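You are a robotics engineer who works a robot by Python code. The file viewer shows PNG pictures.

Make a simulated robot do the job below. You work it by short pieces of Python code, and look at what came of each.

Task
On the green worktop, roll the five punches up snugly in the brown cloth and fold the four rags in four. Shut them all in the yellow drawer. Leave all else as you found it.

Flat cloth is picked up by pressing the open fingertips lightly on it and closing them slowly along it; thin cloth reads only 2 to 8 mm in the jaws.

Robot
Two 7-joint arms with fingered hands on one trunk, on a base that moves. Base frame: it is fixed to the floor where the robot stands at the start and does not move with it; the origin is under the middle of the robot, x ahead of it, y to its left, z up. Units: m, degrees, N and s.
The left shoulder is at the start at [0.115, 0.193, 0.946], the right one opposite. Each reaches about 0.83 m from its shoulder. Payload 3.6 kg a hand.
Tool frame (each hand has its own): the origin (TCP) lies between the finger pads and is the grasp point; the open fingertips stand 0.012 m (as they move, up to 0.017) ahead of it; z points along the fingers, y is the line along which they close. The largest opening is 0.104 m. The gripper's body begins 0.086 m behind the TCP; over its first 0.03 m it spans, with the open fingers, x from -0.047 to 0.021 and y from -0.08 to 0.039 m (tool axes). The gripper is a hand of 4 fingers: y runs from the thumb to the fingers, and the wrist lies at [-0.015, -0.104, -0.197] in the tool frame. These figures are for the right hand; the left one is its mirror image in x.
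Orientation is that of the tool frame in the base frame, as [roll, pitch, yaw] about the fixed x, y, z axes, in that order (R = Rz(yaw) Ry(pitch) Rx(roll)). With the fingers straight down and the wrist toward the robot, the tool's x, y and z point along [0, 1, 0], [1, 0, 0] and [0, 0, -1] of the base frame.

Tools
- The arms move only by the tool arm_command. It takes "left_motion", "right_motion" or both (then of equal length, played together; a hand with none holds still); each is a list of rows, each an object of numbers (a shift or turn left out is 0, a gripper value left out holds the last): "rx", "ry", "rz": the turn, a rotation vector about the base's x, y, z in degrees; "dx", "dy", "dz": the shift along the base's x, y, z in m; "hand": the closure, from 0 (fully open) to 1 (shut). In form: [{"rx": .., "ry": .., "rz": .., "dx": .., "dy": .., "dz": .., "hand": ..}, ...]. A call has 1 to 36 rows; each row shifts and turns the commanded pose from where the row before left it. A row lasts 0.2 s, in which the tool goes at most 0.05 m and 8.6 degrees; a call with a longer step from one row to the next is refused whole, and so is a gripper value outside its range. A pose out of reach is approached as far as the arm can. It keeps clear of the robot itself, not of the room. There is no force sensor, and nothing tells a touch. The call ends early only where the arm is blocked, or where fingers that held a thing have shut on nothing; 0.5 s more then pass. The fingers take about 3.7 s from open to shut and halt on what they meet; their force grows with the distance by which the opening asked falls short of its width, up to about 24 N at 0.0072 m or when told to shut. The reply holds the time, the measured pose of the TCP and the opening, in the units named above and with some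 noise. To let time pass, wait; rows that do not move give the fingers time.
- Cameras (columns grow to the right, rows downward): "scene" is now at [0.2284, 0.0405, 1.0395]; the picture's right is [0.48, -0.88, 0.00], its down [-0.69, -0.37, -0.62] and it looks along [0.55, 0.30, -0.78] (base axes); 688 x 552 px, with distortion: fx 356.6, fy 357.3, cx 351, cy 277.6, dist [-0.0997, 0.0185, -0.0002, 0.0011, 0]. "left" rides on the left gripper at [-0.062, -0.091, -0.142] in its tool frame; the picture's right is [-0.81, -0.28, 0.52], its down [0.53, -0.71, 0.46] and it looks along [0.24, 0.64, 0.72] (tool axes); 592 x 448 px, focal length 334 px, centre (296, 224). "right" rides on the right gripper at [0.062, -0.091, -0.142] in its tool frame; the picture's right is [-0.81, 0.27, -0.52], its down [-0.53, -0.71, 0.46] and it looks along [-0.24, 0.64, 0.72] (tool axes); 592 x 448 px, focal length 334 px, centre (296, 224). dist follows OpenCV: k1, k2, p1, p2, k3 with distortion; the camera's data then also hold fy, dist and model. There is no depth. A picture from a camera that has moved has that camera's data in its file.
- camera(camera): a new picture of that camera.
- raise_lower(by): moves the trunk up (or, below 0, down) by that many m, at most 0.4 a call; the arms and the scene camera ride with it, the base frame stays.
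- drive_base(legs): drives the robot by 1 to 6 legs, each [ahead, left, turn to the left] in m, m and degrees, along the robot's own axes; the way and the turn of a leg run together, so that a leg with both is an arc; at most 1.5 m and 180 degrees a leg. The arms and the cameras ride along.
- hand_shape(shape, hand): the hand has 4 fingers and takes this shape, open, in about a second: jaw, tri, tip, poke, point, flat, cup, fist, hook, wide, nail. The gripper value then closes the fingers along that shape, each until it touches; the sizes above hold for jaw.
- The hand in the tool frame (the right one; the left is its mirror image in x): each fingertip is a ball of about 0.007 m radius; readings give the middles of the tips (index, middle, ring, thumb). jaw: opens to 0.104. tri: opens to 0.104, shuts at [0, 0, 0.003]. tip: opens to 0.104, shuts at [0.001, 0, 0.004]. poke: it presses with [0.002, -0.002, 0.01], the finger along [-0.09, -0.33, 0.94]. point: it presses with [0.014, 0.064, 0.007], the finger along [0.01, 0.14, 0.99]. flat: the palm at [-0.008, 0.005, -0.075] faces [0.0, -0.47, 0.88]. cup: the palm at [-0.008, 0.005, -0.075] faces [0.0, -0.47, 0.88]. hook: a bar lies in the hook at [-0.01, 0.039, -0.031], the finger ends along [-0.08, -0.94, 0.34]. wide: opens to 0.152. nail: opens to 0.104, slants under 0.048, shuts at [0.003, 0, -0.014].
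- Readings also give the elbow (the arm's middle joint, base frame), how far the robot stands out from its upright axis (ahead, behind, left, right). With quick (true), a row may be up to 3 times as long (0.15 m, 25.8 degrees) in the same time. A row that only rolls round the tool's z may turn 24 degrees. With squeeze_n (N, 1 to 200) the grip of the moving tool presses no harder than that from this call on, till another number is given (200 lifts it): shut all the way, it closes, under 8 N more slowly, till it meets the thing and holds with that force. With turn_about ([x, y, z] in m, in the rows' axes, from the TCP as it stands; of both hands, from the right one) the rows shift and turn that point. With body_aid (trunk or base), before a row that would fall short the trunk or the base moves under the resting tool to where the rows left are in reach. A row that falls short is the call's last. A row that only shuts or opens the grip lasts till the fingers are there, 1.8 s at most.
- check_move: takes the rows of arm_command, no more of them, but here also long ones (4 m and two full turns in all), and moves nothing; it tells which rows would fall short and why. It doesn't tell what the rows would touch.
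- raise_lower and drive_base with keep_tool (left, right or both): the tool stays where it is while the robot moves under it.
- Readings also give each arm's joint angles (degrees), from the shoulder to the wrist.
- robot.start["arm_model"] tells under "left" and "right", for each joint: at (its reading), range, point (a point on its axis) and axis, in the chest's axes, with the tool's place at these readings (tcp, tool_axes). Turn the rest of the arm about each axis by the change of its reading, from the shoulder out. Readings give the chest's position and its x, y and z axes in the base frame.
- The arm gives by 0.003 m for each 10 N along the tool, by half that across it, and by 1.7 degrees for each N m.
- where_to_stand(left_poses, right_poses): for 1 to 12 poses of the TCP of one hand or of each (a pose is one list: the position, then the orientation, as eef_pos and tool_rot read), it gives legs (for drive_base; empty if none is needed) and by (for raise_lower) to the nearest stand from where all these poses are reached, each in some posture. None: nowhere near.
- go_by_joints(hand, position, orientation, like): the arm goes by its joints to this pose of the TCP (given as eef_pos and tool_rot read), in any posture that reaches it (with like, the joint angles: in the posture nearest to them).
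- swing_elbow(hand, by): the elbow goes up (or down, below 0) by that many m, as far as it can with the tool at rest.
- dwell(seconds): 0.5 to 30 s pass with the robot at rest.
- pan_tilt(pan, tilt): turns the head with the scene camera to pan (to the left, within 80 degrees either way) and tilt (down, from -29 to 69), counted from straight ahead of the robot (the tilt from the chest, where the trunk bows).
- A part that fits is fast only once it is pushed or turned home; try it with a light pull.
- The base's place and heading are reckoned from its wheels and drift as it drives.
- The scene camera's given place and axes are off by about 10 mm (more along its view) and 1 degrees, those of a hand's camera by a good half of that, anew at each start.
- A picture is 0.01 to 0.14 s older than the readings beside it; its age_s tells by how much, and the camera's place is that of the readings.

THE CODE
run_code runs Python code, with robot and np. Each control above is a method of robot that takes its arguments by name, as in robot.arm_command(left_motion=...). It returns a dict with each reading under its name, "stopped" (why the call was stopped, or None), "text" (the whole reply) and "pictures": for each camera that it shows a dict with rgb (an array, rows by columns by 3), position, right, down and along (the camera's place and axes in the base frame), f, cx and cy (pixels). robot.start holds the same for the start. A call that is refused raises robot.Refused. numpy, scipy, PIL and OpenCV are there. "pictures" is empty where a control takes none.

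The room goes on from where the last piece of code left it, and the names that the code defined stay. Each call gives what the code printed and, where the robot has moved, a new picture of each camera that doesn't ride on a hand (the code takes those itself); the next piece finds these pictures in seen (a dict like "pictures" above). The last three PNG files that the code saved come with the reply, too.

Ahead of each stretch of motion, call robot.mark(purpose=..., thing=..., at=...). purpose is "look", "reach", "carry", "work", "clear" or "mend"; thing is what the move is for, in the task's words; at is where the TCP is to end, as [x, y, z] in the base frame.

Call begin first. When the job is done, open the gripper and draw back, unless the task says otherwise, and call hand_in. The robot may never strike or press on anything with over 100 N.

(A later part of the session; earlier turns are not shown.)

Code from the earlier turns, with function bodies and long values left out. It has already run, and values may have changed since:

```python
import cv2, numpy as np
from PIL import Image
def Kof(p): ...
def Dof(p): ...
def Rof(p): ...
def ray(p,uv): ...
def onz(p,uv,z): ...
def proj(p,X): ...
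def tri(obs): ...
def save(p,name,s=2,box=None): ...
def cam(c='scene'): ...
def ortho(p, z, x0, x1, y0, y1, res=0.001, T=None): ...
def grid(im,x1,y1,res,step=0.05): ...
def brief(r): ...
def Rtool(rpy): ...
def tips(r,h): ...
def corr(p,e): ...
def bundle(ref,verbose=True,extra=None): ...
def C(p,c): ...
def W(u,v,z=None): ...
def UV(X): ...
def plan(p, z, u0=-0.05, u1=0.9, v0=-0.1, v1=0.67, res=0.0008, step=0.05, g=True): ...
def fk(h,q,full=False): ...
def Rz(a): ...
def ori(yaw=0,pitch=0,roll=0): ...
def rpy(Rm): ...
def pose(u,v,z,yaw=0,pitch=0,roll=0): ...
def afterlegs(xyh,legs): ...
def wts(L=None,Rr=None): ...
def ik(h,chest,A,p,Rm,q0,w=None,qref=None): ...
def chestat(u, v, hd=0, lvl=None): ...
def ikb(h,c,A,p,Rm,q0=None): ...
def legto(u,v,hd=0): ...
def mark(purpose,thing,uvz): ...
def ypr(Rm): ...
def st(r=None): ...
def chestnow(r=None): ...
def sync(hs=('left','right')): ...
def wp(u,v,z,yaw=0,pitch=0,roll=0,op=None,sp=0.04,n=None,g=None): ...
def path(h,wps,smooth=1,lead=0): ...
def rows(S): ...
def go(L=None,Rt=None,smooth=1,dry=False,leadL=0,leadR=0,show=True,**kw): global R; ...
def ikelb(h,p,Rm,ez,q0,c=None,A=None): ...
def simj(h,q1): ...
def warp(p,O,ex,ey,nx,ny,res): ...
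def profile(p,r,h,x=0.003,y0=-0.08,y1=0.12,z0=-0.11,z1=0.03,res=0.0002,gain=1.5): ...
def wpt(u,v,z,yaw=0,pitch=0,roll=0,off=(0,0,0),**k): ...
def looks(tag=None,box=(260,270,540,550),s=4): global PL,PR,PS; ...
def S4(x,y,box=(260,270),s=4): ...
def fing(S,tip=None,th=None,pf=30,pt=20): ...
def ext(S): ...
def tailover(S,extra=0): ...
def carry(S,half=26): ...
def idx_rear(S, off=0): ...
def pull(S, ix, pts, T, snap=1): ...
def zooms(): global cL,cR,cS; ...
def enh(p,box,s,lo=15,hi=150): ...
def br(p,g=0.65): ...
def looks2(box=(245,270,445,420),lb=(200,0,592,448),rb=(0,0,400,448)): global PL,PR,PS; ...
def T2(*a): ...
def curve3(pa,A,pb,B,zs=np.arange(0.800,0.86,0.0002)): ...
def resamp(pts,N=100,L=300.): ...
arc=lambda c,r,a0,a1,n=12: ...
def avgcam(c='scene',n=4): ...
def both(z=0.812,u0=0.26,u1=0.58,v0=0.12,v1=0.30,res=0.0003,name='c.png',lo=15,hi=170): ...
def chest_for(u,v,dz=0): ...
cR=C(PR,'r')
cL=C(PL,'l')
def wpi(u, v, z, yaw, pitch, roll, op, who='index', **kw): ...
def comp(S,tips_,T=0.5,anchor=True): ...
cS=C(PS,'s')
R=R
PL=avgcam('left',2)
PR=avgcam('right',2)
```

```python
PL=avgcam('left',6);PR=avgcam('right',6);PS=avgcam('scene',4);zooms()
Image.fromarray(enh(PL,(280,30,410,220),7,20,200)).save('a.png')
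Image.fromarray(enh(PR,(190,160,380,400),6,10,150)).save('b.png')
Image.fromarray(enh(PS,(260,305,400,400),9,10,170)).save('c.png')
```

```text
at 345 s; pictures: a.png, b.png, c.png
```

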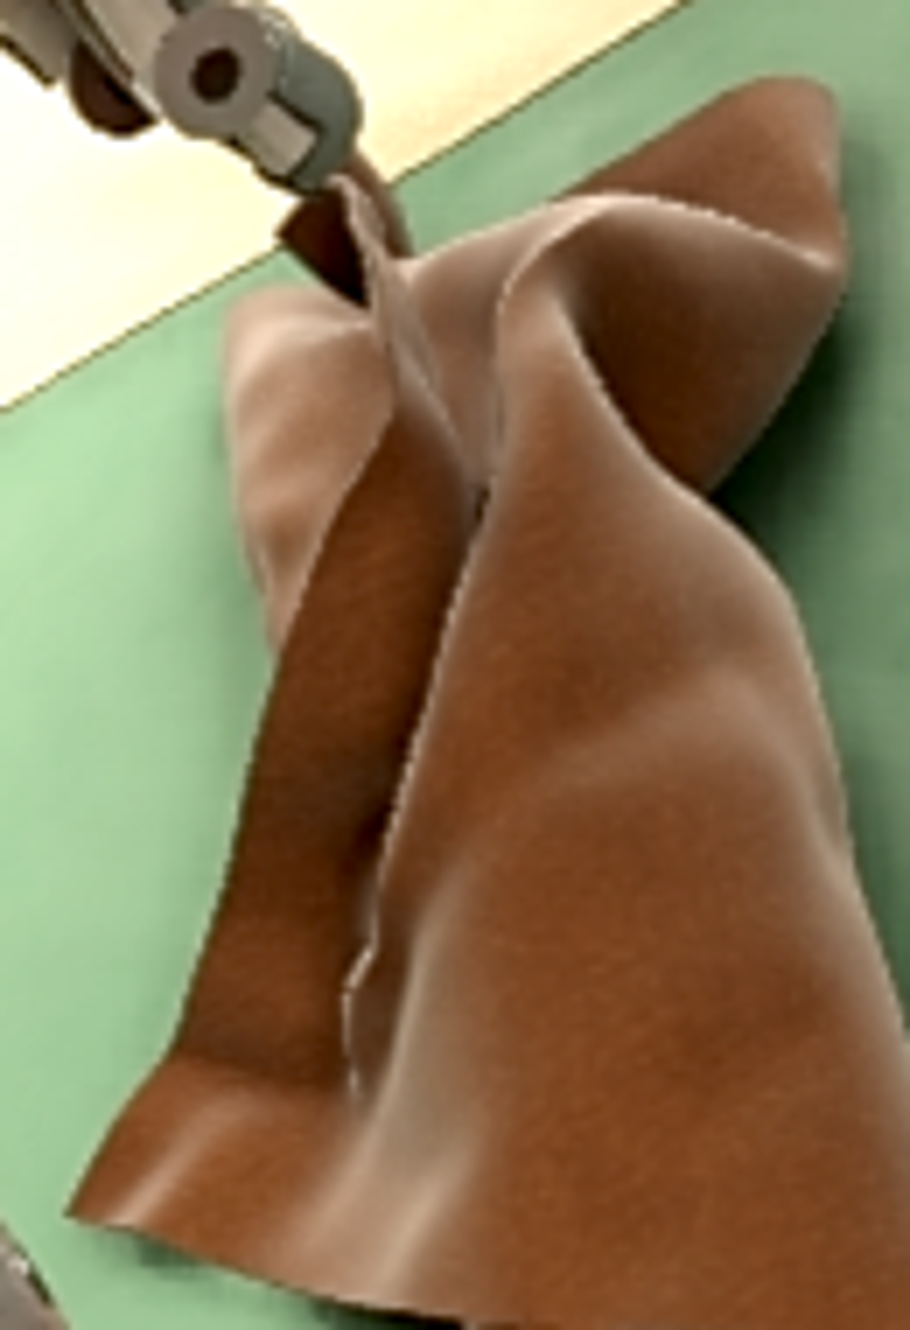

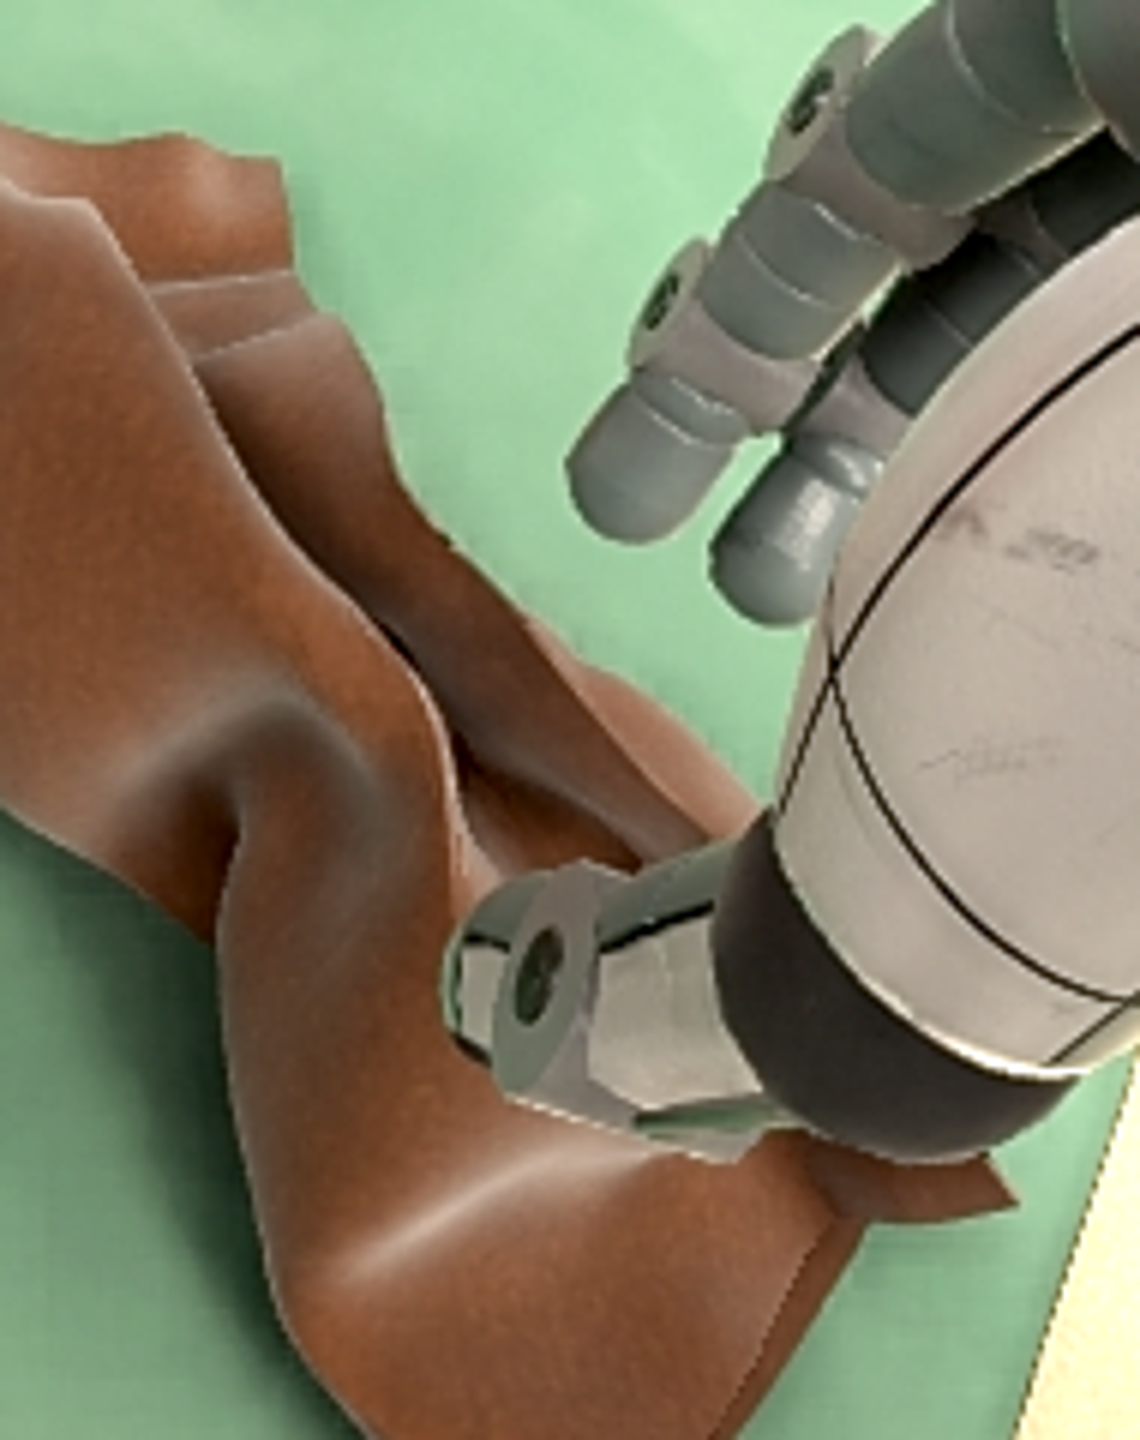

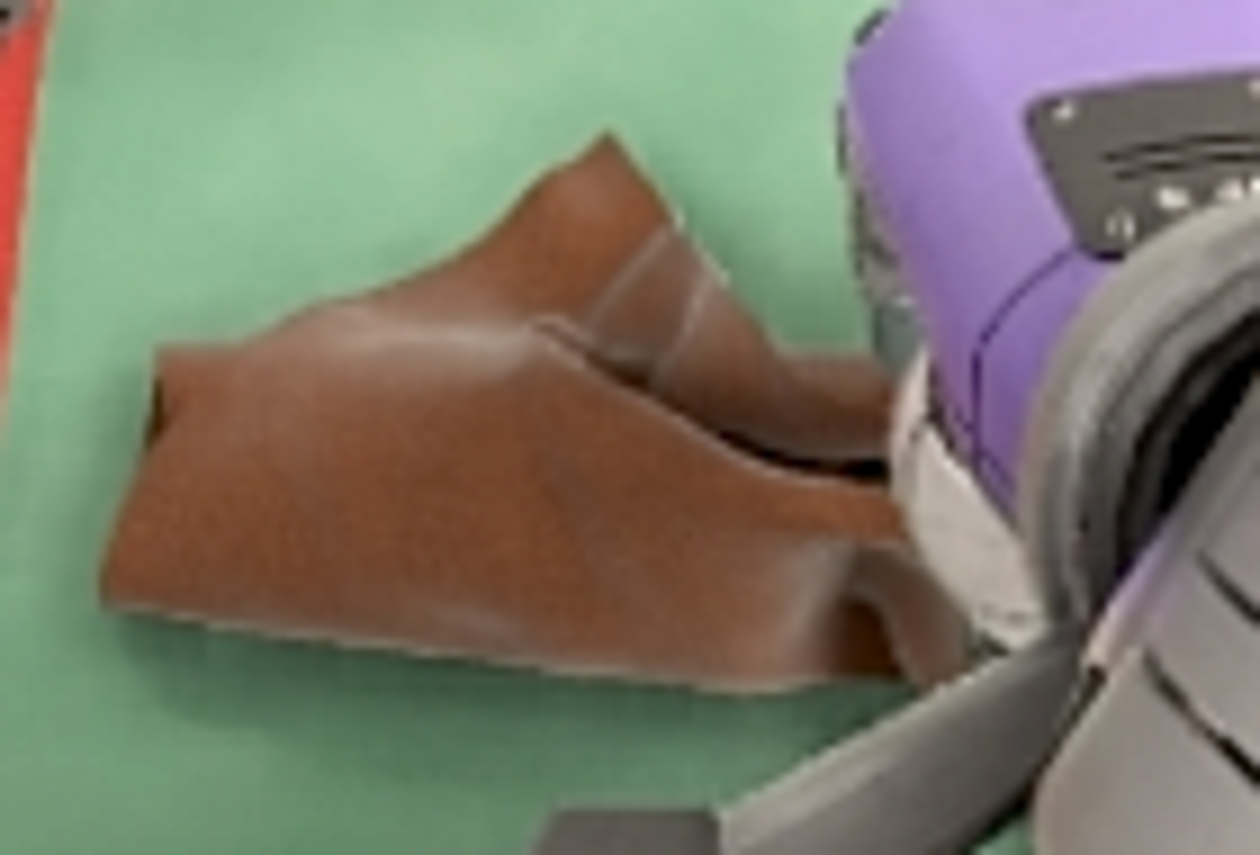

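```python
fL=lambda P:[(280+x/7,30+y/7) for x,y in P];fR=lambda P:[(190+x/6,160+y/6) for x,y in P];fS=lambda P:[(260+x/9,305+y/9) for x,y in P]
eL=fL([(68,1213),(125,1110),(172,1050),(215,910),(245,780),(278,660),(320,540),(360,465),(395,400),(388,350),(372,290),(355,225),(340,180)])
eR=fR([(278,160),(295,270),(340,322),(375,385),(395,470),(445,540),(530,620),(580,700),(640,770),(712,840)])
eS=fS([(610,130),(675,215),(720,280),(775,350),(800,362),(885,370)])
np.set_printoptions(linewidth=150)
print(np.round(curve3(cR,eR,cL,eL,np.arange(0.80,0.87,0.0002)),4))
print(np.round(curve3(cS,eS,cL,eL,np.arange(0.80,0.87,0.0002)),4))
rL=fL([(348,1080),(345,990),(375,920),(410,760),(460,590),(497,480),(500,310),(540,240),(610,195),(700,205),(835,265)])
rR=fR([(90,205),(190,365),(280,525),(380,630),(435,710),(460,830),(455,900)])
print('ridge',np.round(curve3(cR,rR,cL,rL,np.arange(0.80,0.87,0.0002)),4))
print('corner L',T2((cL,eL[0]),(cR,eR[0]),(cS,eS[0])))
print('corner R',T2((cL,fL([(277,237)])[0]),(cR,fR([(1018,1203)])[0])))
print('wing',T2((cL,fL([(838,265)])[0]),(cR,fR([(290,1310)])[0])))
print('rear',np.round(curve3(cR,fR([(590,668),(680,720),(760,805)]),cL,fL([(270,640),(235,500),(222,340)])),4))
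```

```text
[[0.3735 0.229  0.8066 0.0283]
 [0.3869 0.2097 0.8096 0.2073]
 [0.3971 0.1865 0.8304 0.0378]
 [0.4062 0.1895 0.8222 0.0444]
 [0.4122 0.143  0.862  1.1902]
 [0.4216 0.1447 0.8564 0.0719]
 [0.4344 0.143  0.8568 0.0793]
 [0.4454 0.1439 0.8506 0.1147]
 [0.4564 0.1439 0.8476 0.1256]
 [0.4683 0.1434 0.8464 0.0677]]
[[0.3729 0.2281 0.8078 0.0965]
 [0.3868 0.2042 0.8158 0.0579]
 [0.3969 0.1701 0.8496 0.0837]
 [0.4069 0.1495 0.862  0.1066]
 [0.4111 0.1483 0.8604 0.1162]
 [0.4255 0.1547 0.847  0.029 ]]
ridge [[0.3627 0.1804 0.8242 0.0406]
 [0.3866 0.1635 0.8312 0.0747]
 [0.4066 0.1375 0.8496 0.023 ]
 [0.4216 0.1317 0.8534 0.0243]
 [0.4307 0.1259 0.856  0.1233]
 [0.44   0.118  0.8532 0.0728]
 [0.4437 0.1127 0.8508 0.0643]]
corner L (array([0.3729, 0.2318, 0.8039]), [array([ 0.8, -0. ]), array([-0.3, -0.1]), array([ 0.2, -0.5])])
corner R (array([0.5458, 0.1589, 0.8112]), [array([1.5, 0.6]), array([ 2. , -1.3])])
wing (array([0.4601, 0.0877, 0.8116]), [array([0.9, 0.1]), array([ 1.2, -0.8])])
rear [[0.4535 0.1788 0.8166 0.0496]
 [0.4668 0.1771 0.8218 0.0362]
 [0.4838 0.1773 0.8182 0.0139]]
at 345 s; pictures: none, as the robot has not moved
```

```python
mark('look','layers of the brown cloth',(0.565,0.255,0.875))
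go(Rt=[wp(0.565,0.255,0.875,78,0,op=0.036,n=10)])
PS=avgcam('scene',3);PL=avgcam('left',3);PR=avgcam('right',6);zooms()
save(br(PR),'a.png',2)
Image.fromarray(enh(PS,(260,305,440,410),7,10,170)).save('c.png')
```

```text
left uvz [0.2441 0.1901 0.8906] ypr [-79.9  -0.2  -0.2] open 0.0357 tip q [ 54.  38. -31.  92.  77. -81. -53.] elb [ 0.03 -0.08  1.04]
right uvz [0.5644 0.2555 0.8743] ypr [78.1  0.2 -0.1] open 0.036 jaw q [ 71.  37. -52.  72.  89. -69. -60.] elb [ 0.77 -0.02  1.09]
t 347.6 base [ 0.4035 -0.287 ] 0.3 chest [ 0.4064 -0.2568  1.2488]
 err right [-0.6  0.5 -0.7] tips z [0.8637 0.8631 0.8678 0.8643]
at 348 s; pictures: scene, a.png, c.png
```

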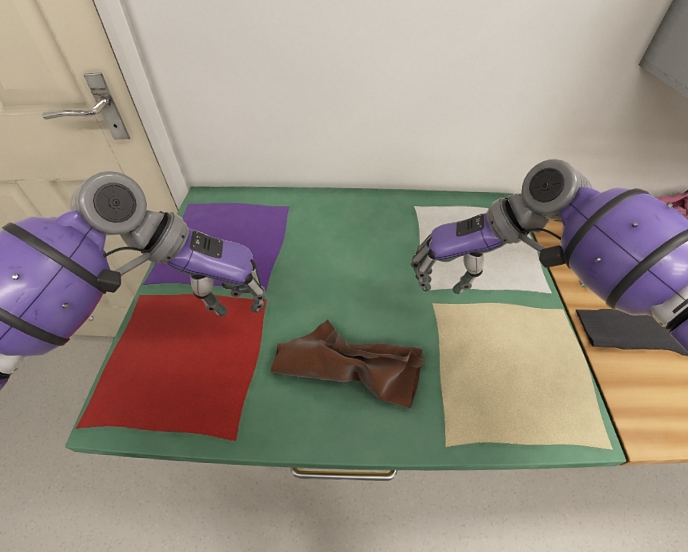

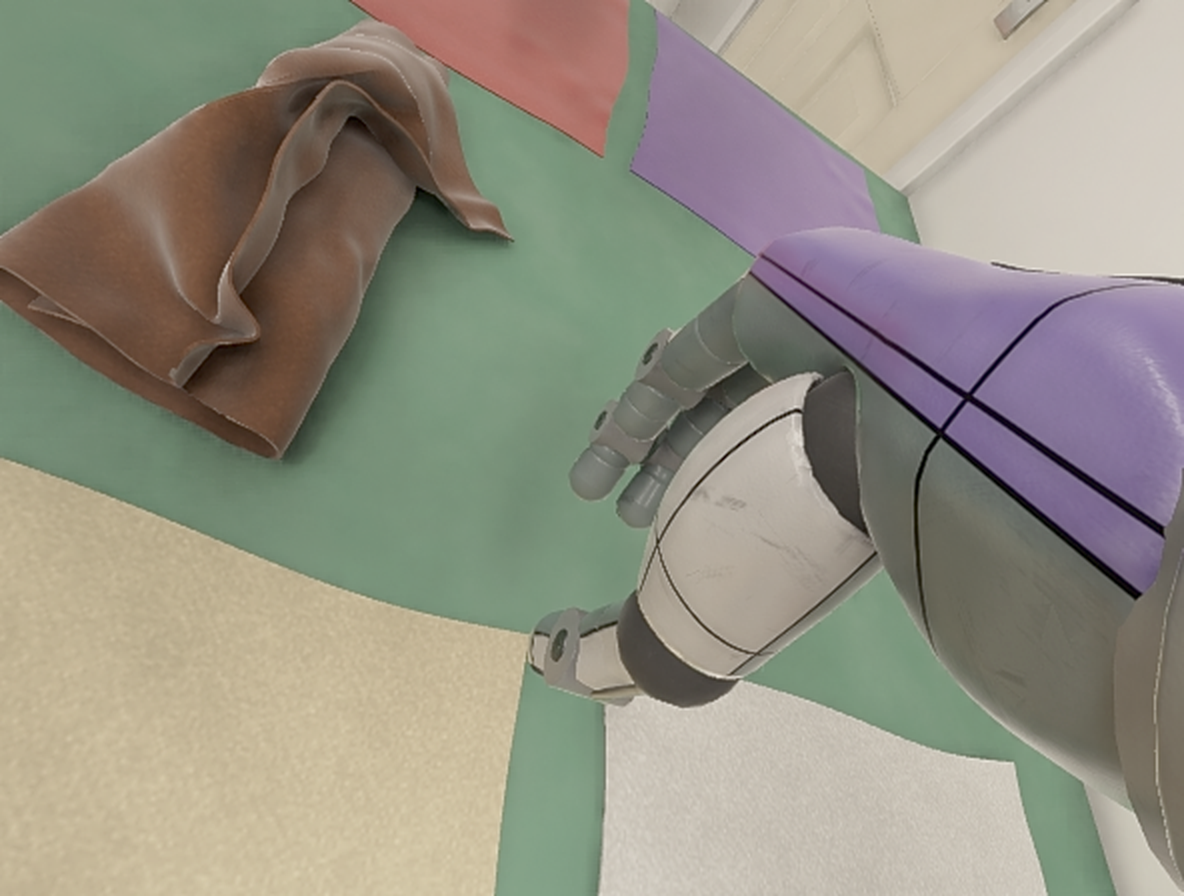

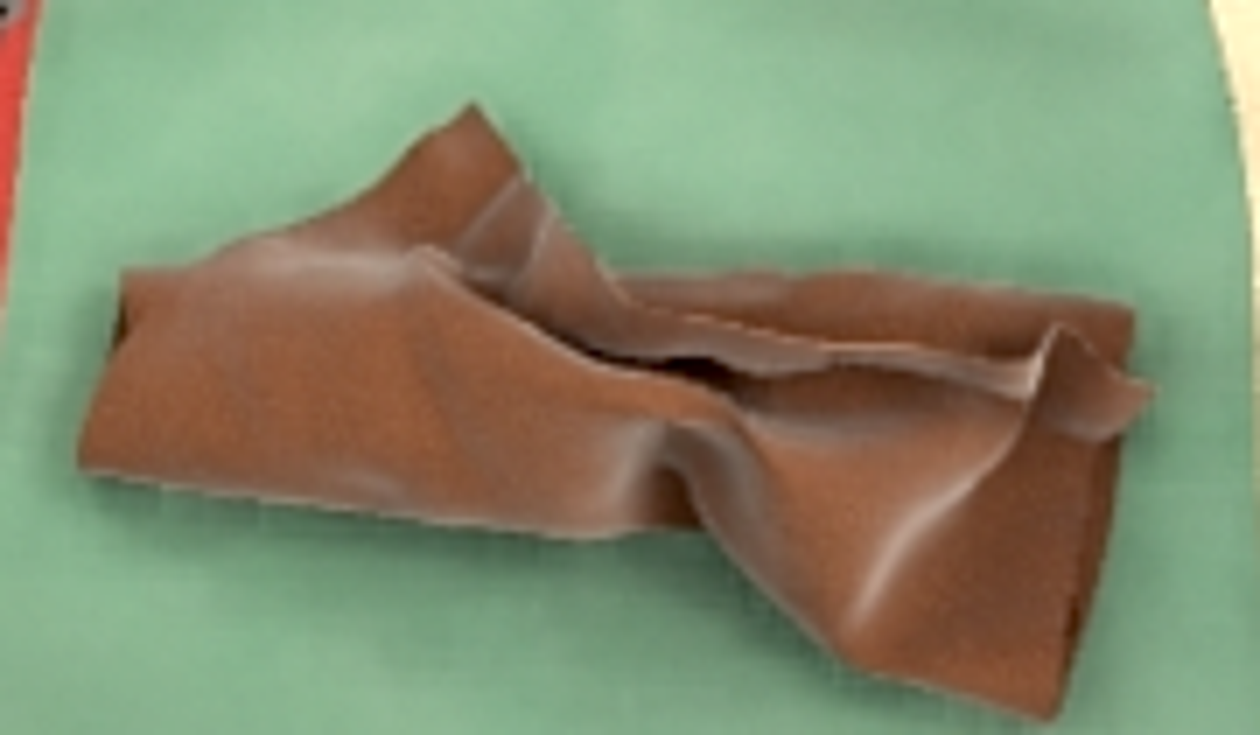

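```python
Image.fromarray(enh(PR,(0,0,270,240),5.5,20,170)).save('a.png')
fS=lambda P:[(260+x/7,305+y/7) for x,y in P]
eS=fS([(472,103),(522,175),(560,215),(600,272),(635,305),(700,318),(770,335),(830,343),(900,346),(970,355),(1035,365),(1048,335),(1062,325),(1120,378),(1153,387)])
print(np.round(curve3(cS,eS,cL,eL,np.arange(0.80,0.87,0.0002)),4))
eR=[(x/2,y/2) for x,y in [(513,240),(470,228),(440,195),(415,150),(380,112),(350,85),(335,80),(310,105),(285,145),(265,195),(245,240),(228,270),(235,295),(257,330),(215,345),(178,385)]]
print(np.round(curve3(cS,eS,cR,eR,np.arange(0.80,0.87,0.0002)),4))
```

```text
[[0.3724 0.2269 0.8088 0.083 ]
 [0.3866 0.1972 0.8234 0.0265]
 [0.3968 0.1725 0.8468 0.0904]
 [0.4063 0.1494 0.8622 0.0184]
 [0.4139 0.1425 0.8608 1.7913]
 [0.4279 0.1446 0.852  0.7035]
 [0.4435 0.1464 0.8416 0.3068]
 [0.4575 0.1508 0.8304 0.0304]
 [0.4751 0.1592 0.814  0.076 ]
 [0.4874 0.1442 0.8382 0.0536]
 [0.5024 0.1446 0.8334 0.0922]
 [0.5044 0.1477 0.8414 4.6531]
 [0.5077 0.1502 0.8414 7.3113]
 [0.5225 0.1453 0.8264 0.0345]
 [0.531  0.1461 0.8208 0.0805]]
[[0.3719 0.231  0.8026 0.0972]
 [0.3859 0.2057 0.8098 0.2096]
 [0.3963 0.1809 0.8328 0.1038]
 [0.4062 0.1541 0.854  0.1358]
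 [0.4139 0.1428 0.8602 0.0748]
 [0.4277 0.1406 0.8592 0.243 ]
 [0.4426 0.1391 0.8552 0.2124]
 [0.4556 0.1395 0.8514 0.2564]
 [0.4709 0.1407 0.8484 0.0525]
 [0.4866 0.1414 0.8436 0.2499]
 [0.5042 0.15   0.8232 0.1131]
 [0.5064 0.1535 0.8308 0.0621]
 [0.5082 0.1516 0.8388 0.0758]
 [0.5222 0.1446 0.8278 0.2749]
 [0.5295 0.1429 0.827  0.2842]]
at 348 s; pictures: a.png
```

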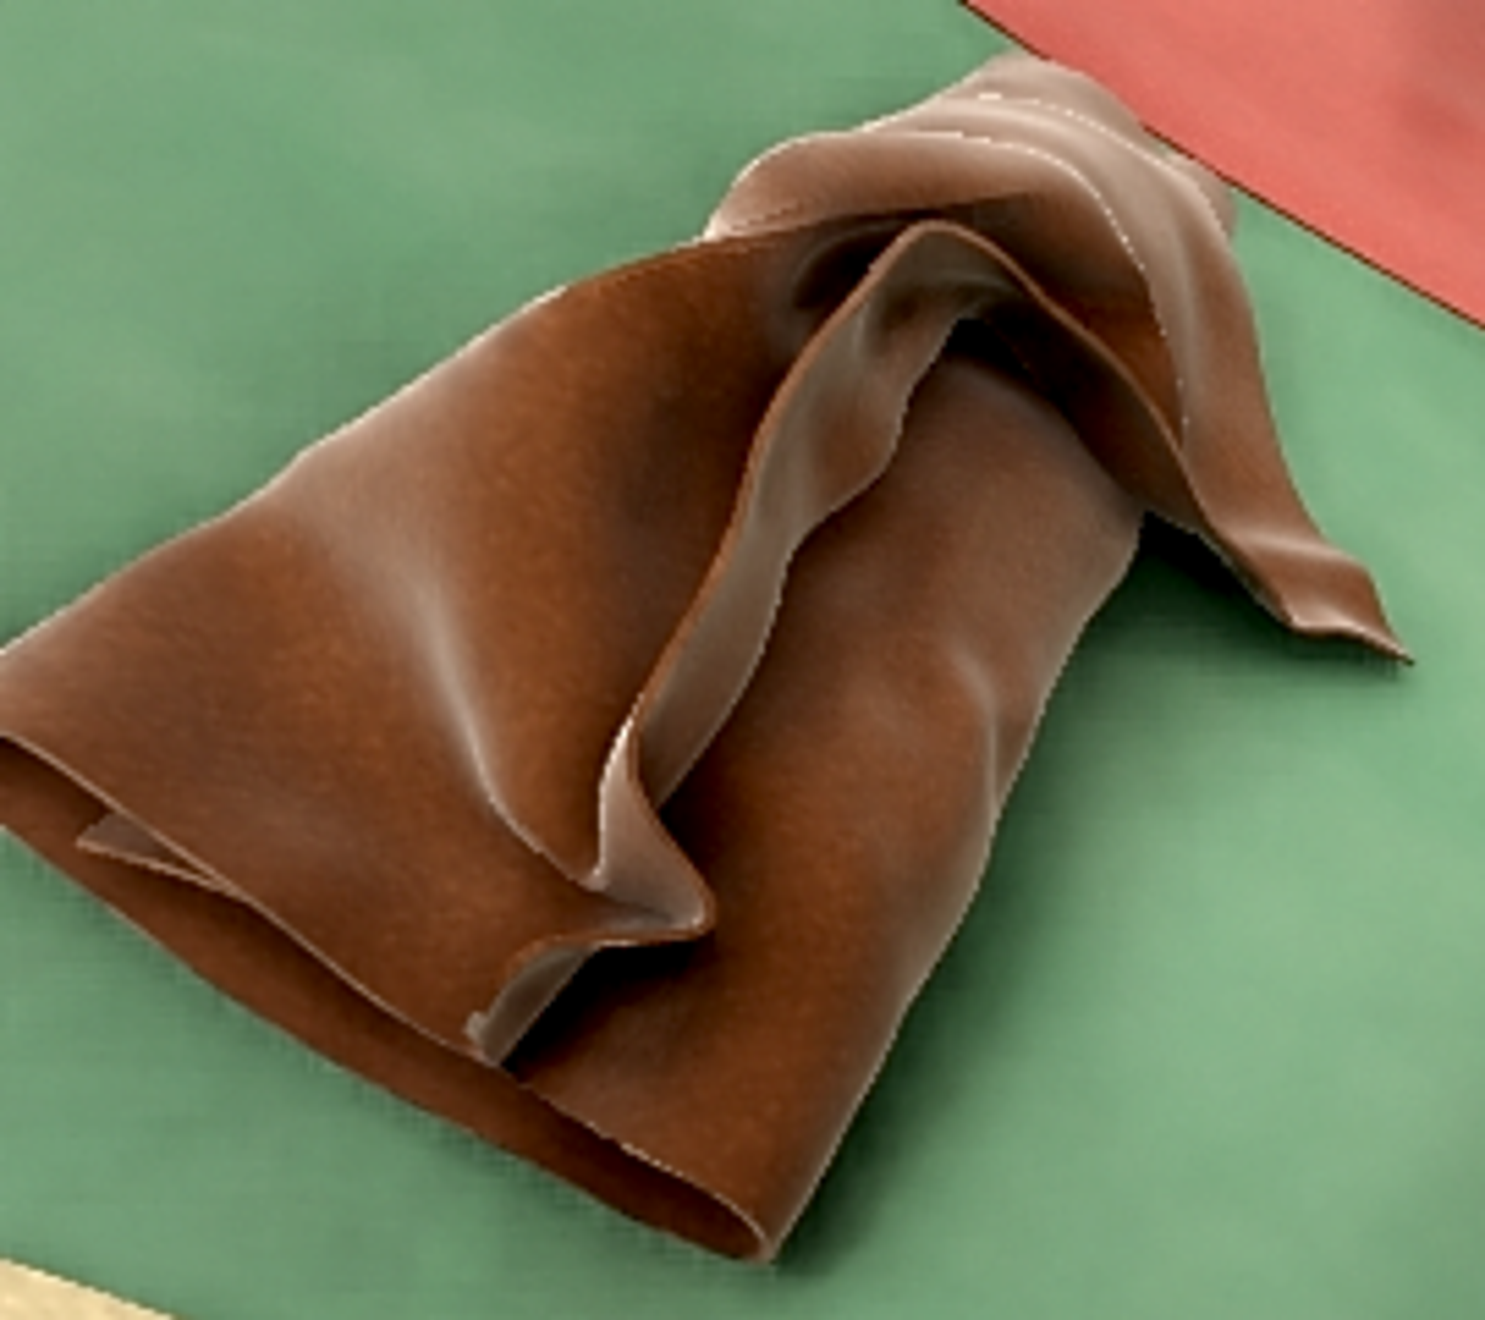

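```python
mark('reach','outer end of the brown cloth',(0.448,0.142,0.8465))
go(Rt=[wp(0.455,0.150,0.885,6,0,op=0.022,n=9),wp(0.448,0.142,0.866,0,0,op=0.020,n=3)])
PL=avgcam('left',3);PR=avgcam('right',3);zooms()
Image.fromarray(enh(PL,(280,10,410,160),7,20,200)).save('a.png')
Image.fromarray(enh(PR,(190,160,400,400),5,10,150)).save('b.png')
```

```text
left uvz [0.2442 0.1899 0.8907] ypr [-79.9  -0.2  -0.2] open 0.0357 tip q [ 54.  38. -30.  92.  77. -81. -53.] elb [ 0.03 -0.08  1.04]
right uvz [0.4475 0.1418 0.865 ] ypr [-0.3 -0.1 -0.2] open 0.0212 jaw q [ 49.  26. -58. 119.   6. -92.  62.] elb [ 0.72 -0.09  0.99]
t 350.4 base [ 0.4035 -0.287 ] 0.3 chest [ 0.4063 -0.2569  1.2488]
 err right [-0.5 -0.2 -1. ] tips z [0.8539 0.8546 0.8581 0.8551]
at 350 s; pictures: scene, a.png, b.png
```

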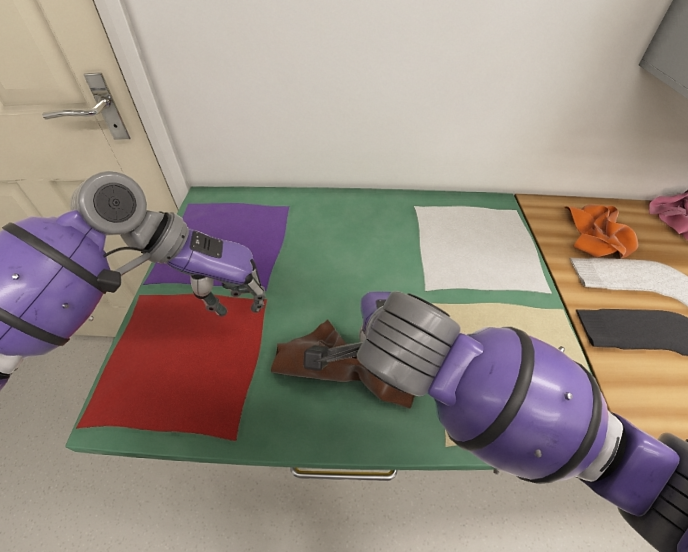

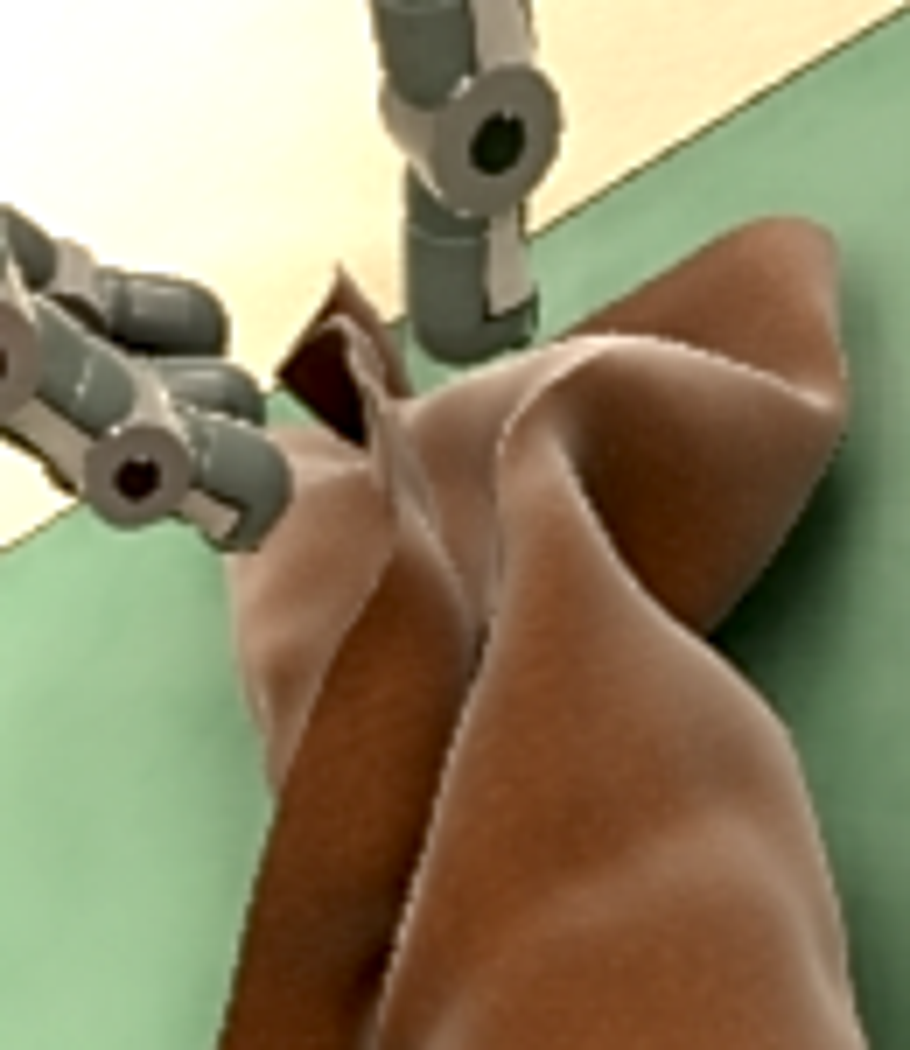

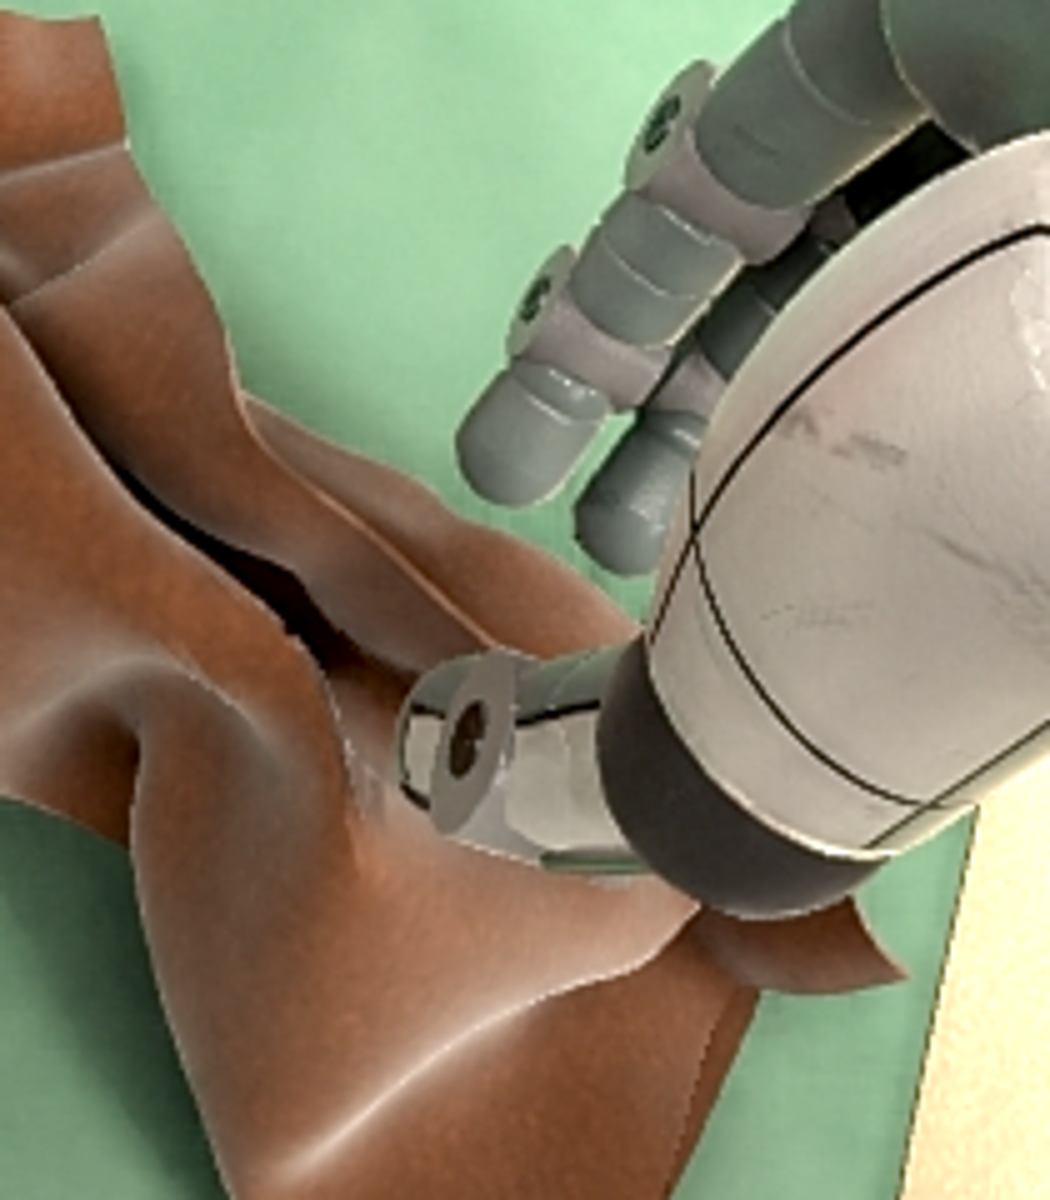

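```python
go(Rt=[wp(0.449,0.1435,0.8455,0,0,op=0.020,n=4)],show=False)
go(Rt=[wp(0.449,0.1425,0.8455,0,0,g=1,n=6),wp(0.449,0.1425,0.8455,0,0,g=1,n=1)],squeeze_n=7)
print(R['right_fingertips'])
PL=avgcam('left',1);PR=avgcam('right',1);zooms()
Image.fromarray(enh(PL,(280,10,410,160),7,20,200)).save('a.png')
Image.fromarray(enh(PR,(190,160,400,400),5,10,150)).save('b.png')
```

```text
left uvz [0.2442 0.1899 0.8906] ypr [-79.9  -0.2  -0.2] open 0.0357 tip q [ 54.  38. -30.  92.  77. -81. -53.] elb [ 0.03 -0.08  1.04]
right uvz [0.4486 0.1422 0.8451] ypr [-0.2 -0.1 -0.1] open 0.0 jaw q [ 48.  27. -59. 116.   5. -89.  63.] elb [ 0.72 -0.09  0.99]
t 355.3 base [ 0.4035 -0.287 ] 0.3 chest [ 0.4064 -0.2569  1.2488]
 err right [-0.4 -0.3 -0.4] tips z [0.8336 0.8339 0.8384 0.8341]
[[0.0068, 0.0039, 0.0045], [-0.0107, 0.0024, 0.0042], [-0.0278, 0.0004, -0.0003], [-0.0018, -0.0074, 0.004]]
at 355 s; pictures: scene, a.png, b.png
```

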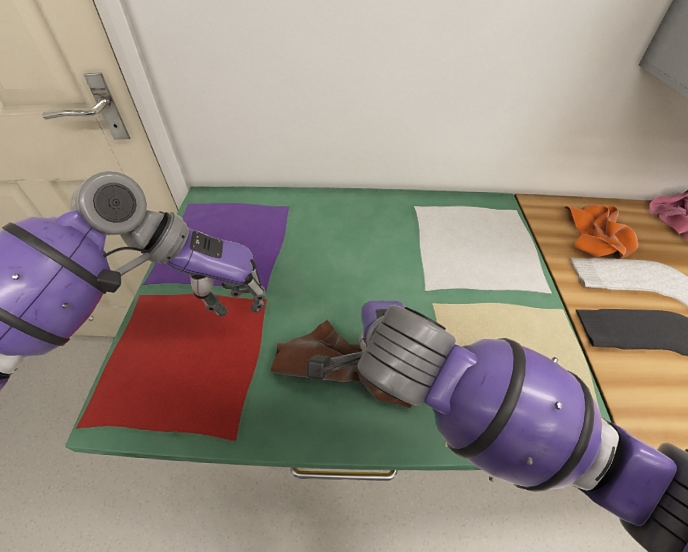

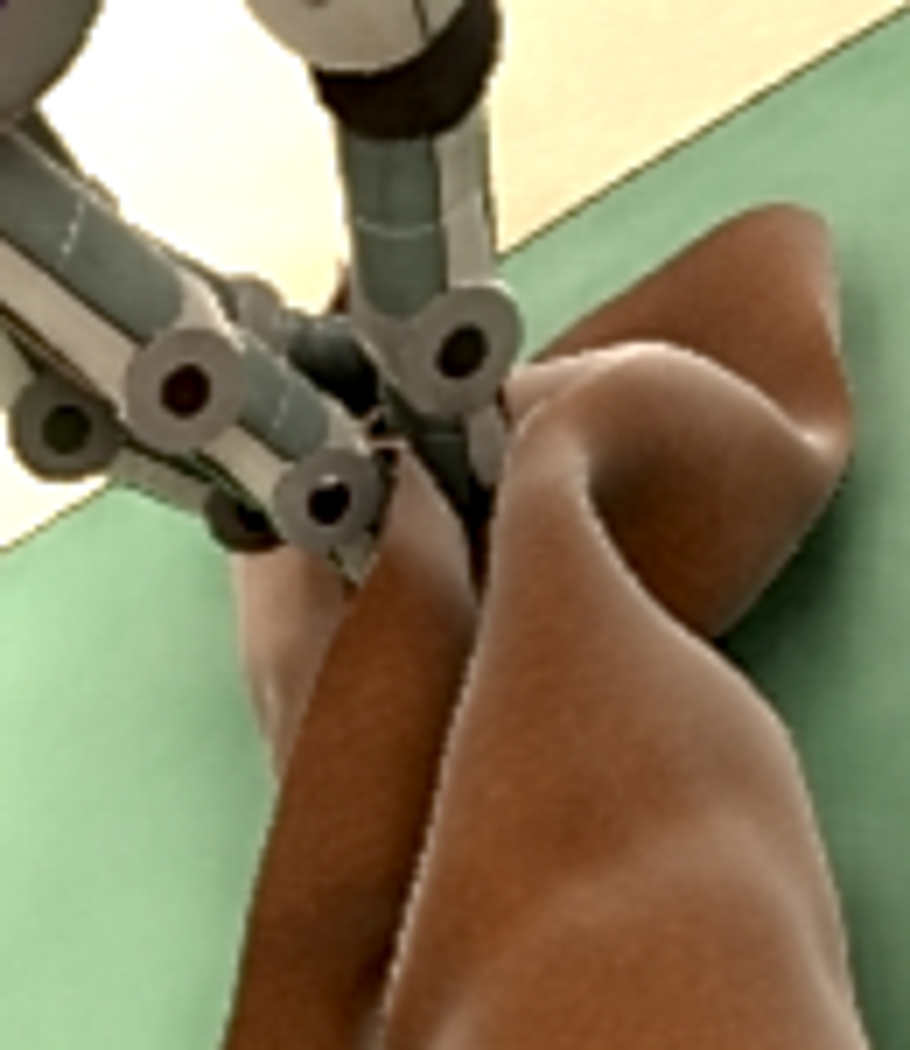

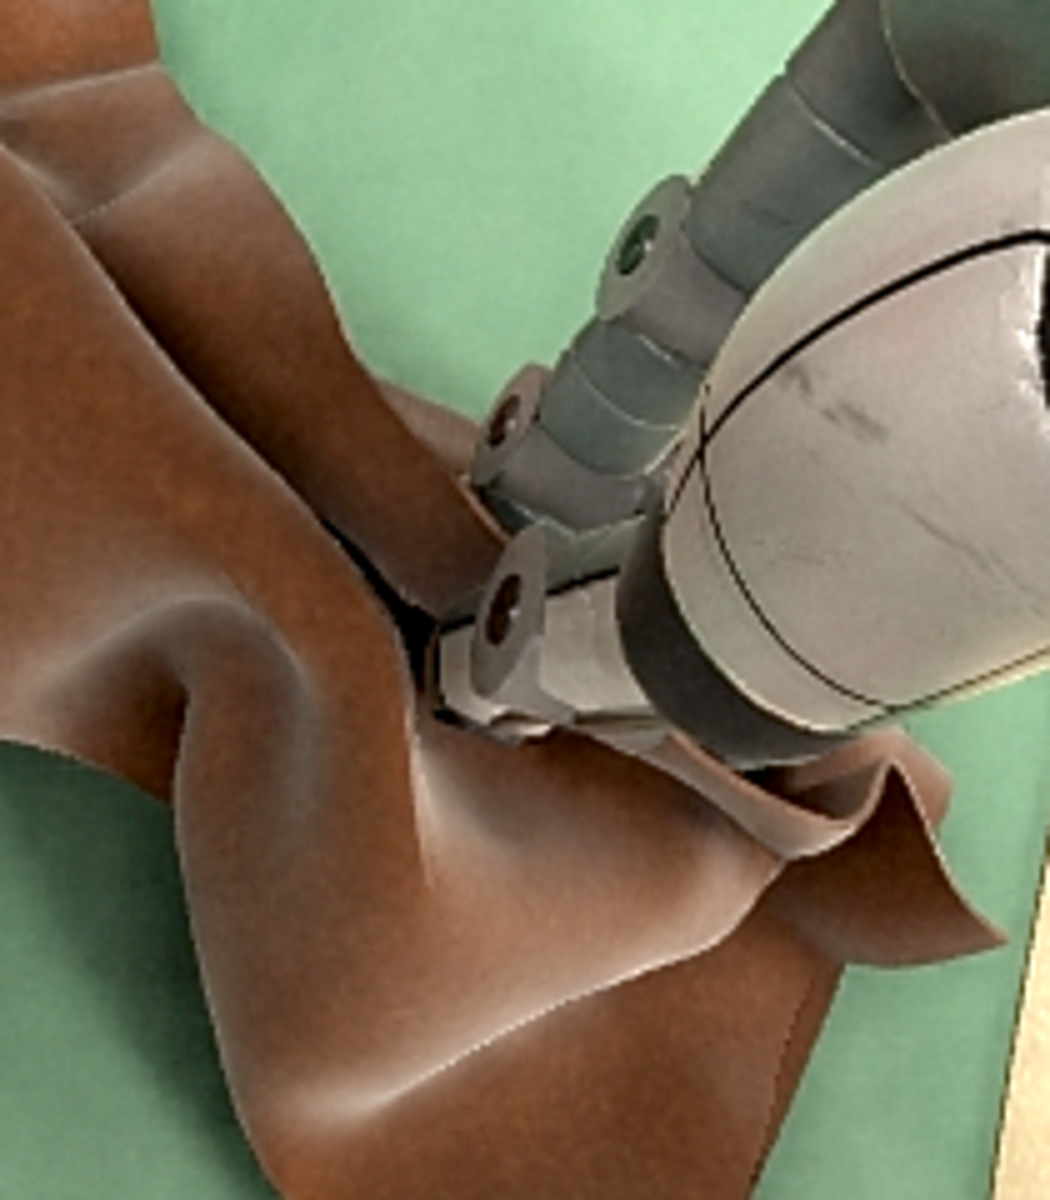

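```python
mark('work','draw the brown cloth tight over the punches',(0.445,0.215,0.875))
go(Rt=[wp(0.449,0.146,0.875,0,0,g=1,n=4),wp(0.448,0.165,0.902,0,0,g=1,n=4),wp(0.446,0.195,0.898,0,0,g=1,n=4),wp(0.445,0.215,0.875,0,0,g=1,n=4)],squeeze_n=7)
print(R['right_fingertips'])
PS=cam('scene');PL=avgcam('left',1);PR=avgcam('right',1);zooms()
Image.fromarray(enh(PL,(200,0,460,300),3.2,20,200)).save('a.png')
Image.fromarray(enh(PR,(0,60,500,448),2.4,20,170)).save('b.png')
both(z=0.812,u0=0.26,u1=0.58,v0=0.07,v1=0.28)
```

```text
left uvz [0.2441 0.1901 0.8906] ypr [-79.9  -0.2  -0.2] open 0.0357 tip q [ 54.  38. -30.  92.  77. -81. -53.] elb [ 0.03 -0.08  1.04]
right uvz [0.4441 0.2146 0.8742] ypr [-0.2 -0.2 -0.1] open 0.0 jaw q [ 57.  22. -54. 105.  12. -87.  56.] elb [ 0.69 -0.05  1.01]
t 358.9 base [ 0.4035 -0.287 ] 0.3 chest [ 0.4064 -0.2567  1.2485]
 err right [-0.9 -0.4 -0.8] tips z [0.8627 0.863  0.8675 0.8632]
[[0.0068, 0.0039, 0.0045], [-0.0107, 0.0024, 0.0042], [-0.0278, 0.0004, -0.0003], [-0.0018, -0.0074, 0.004]]
at 359 s; pictures: scene, a.png, b.png, c.png
```

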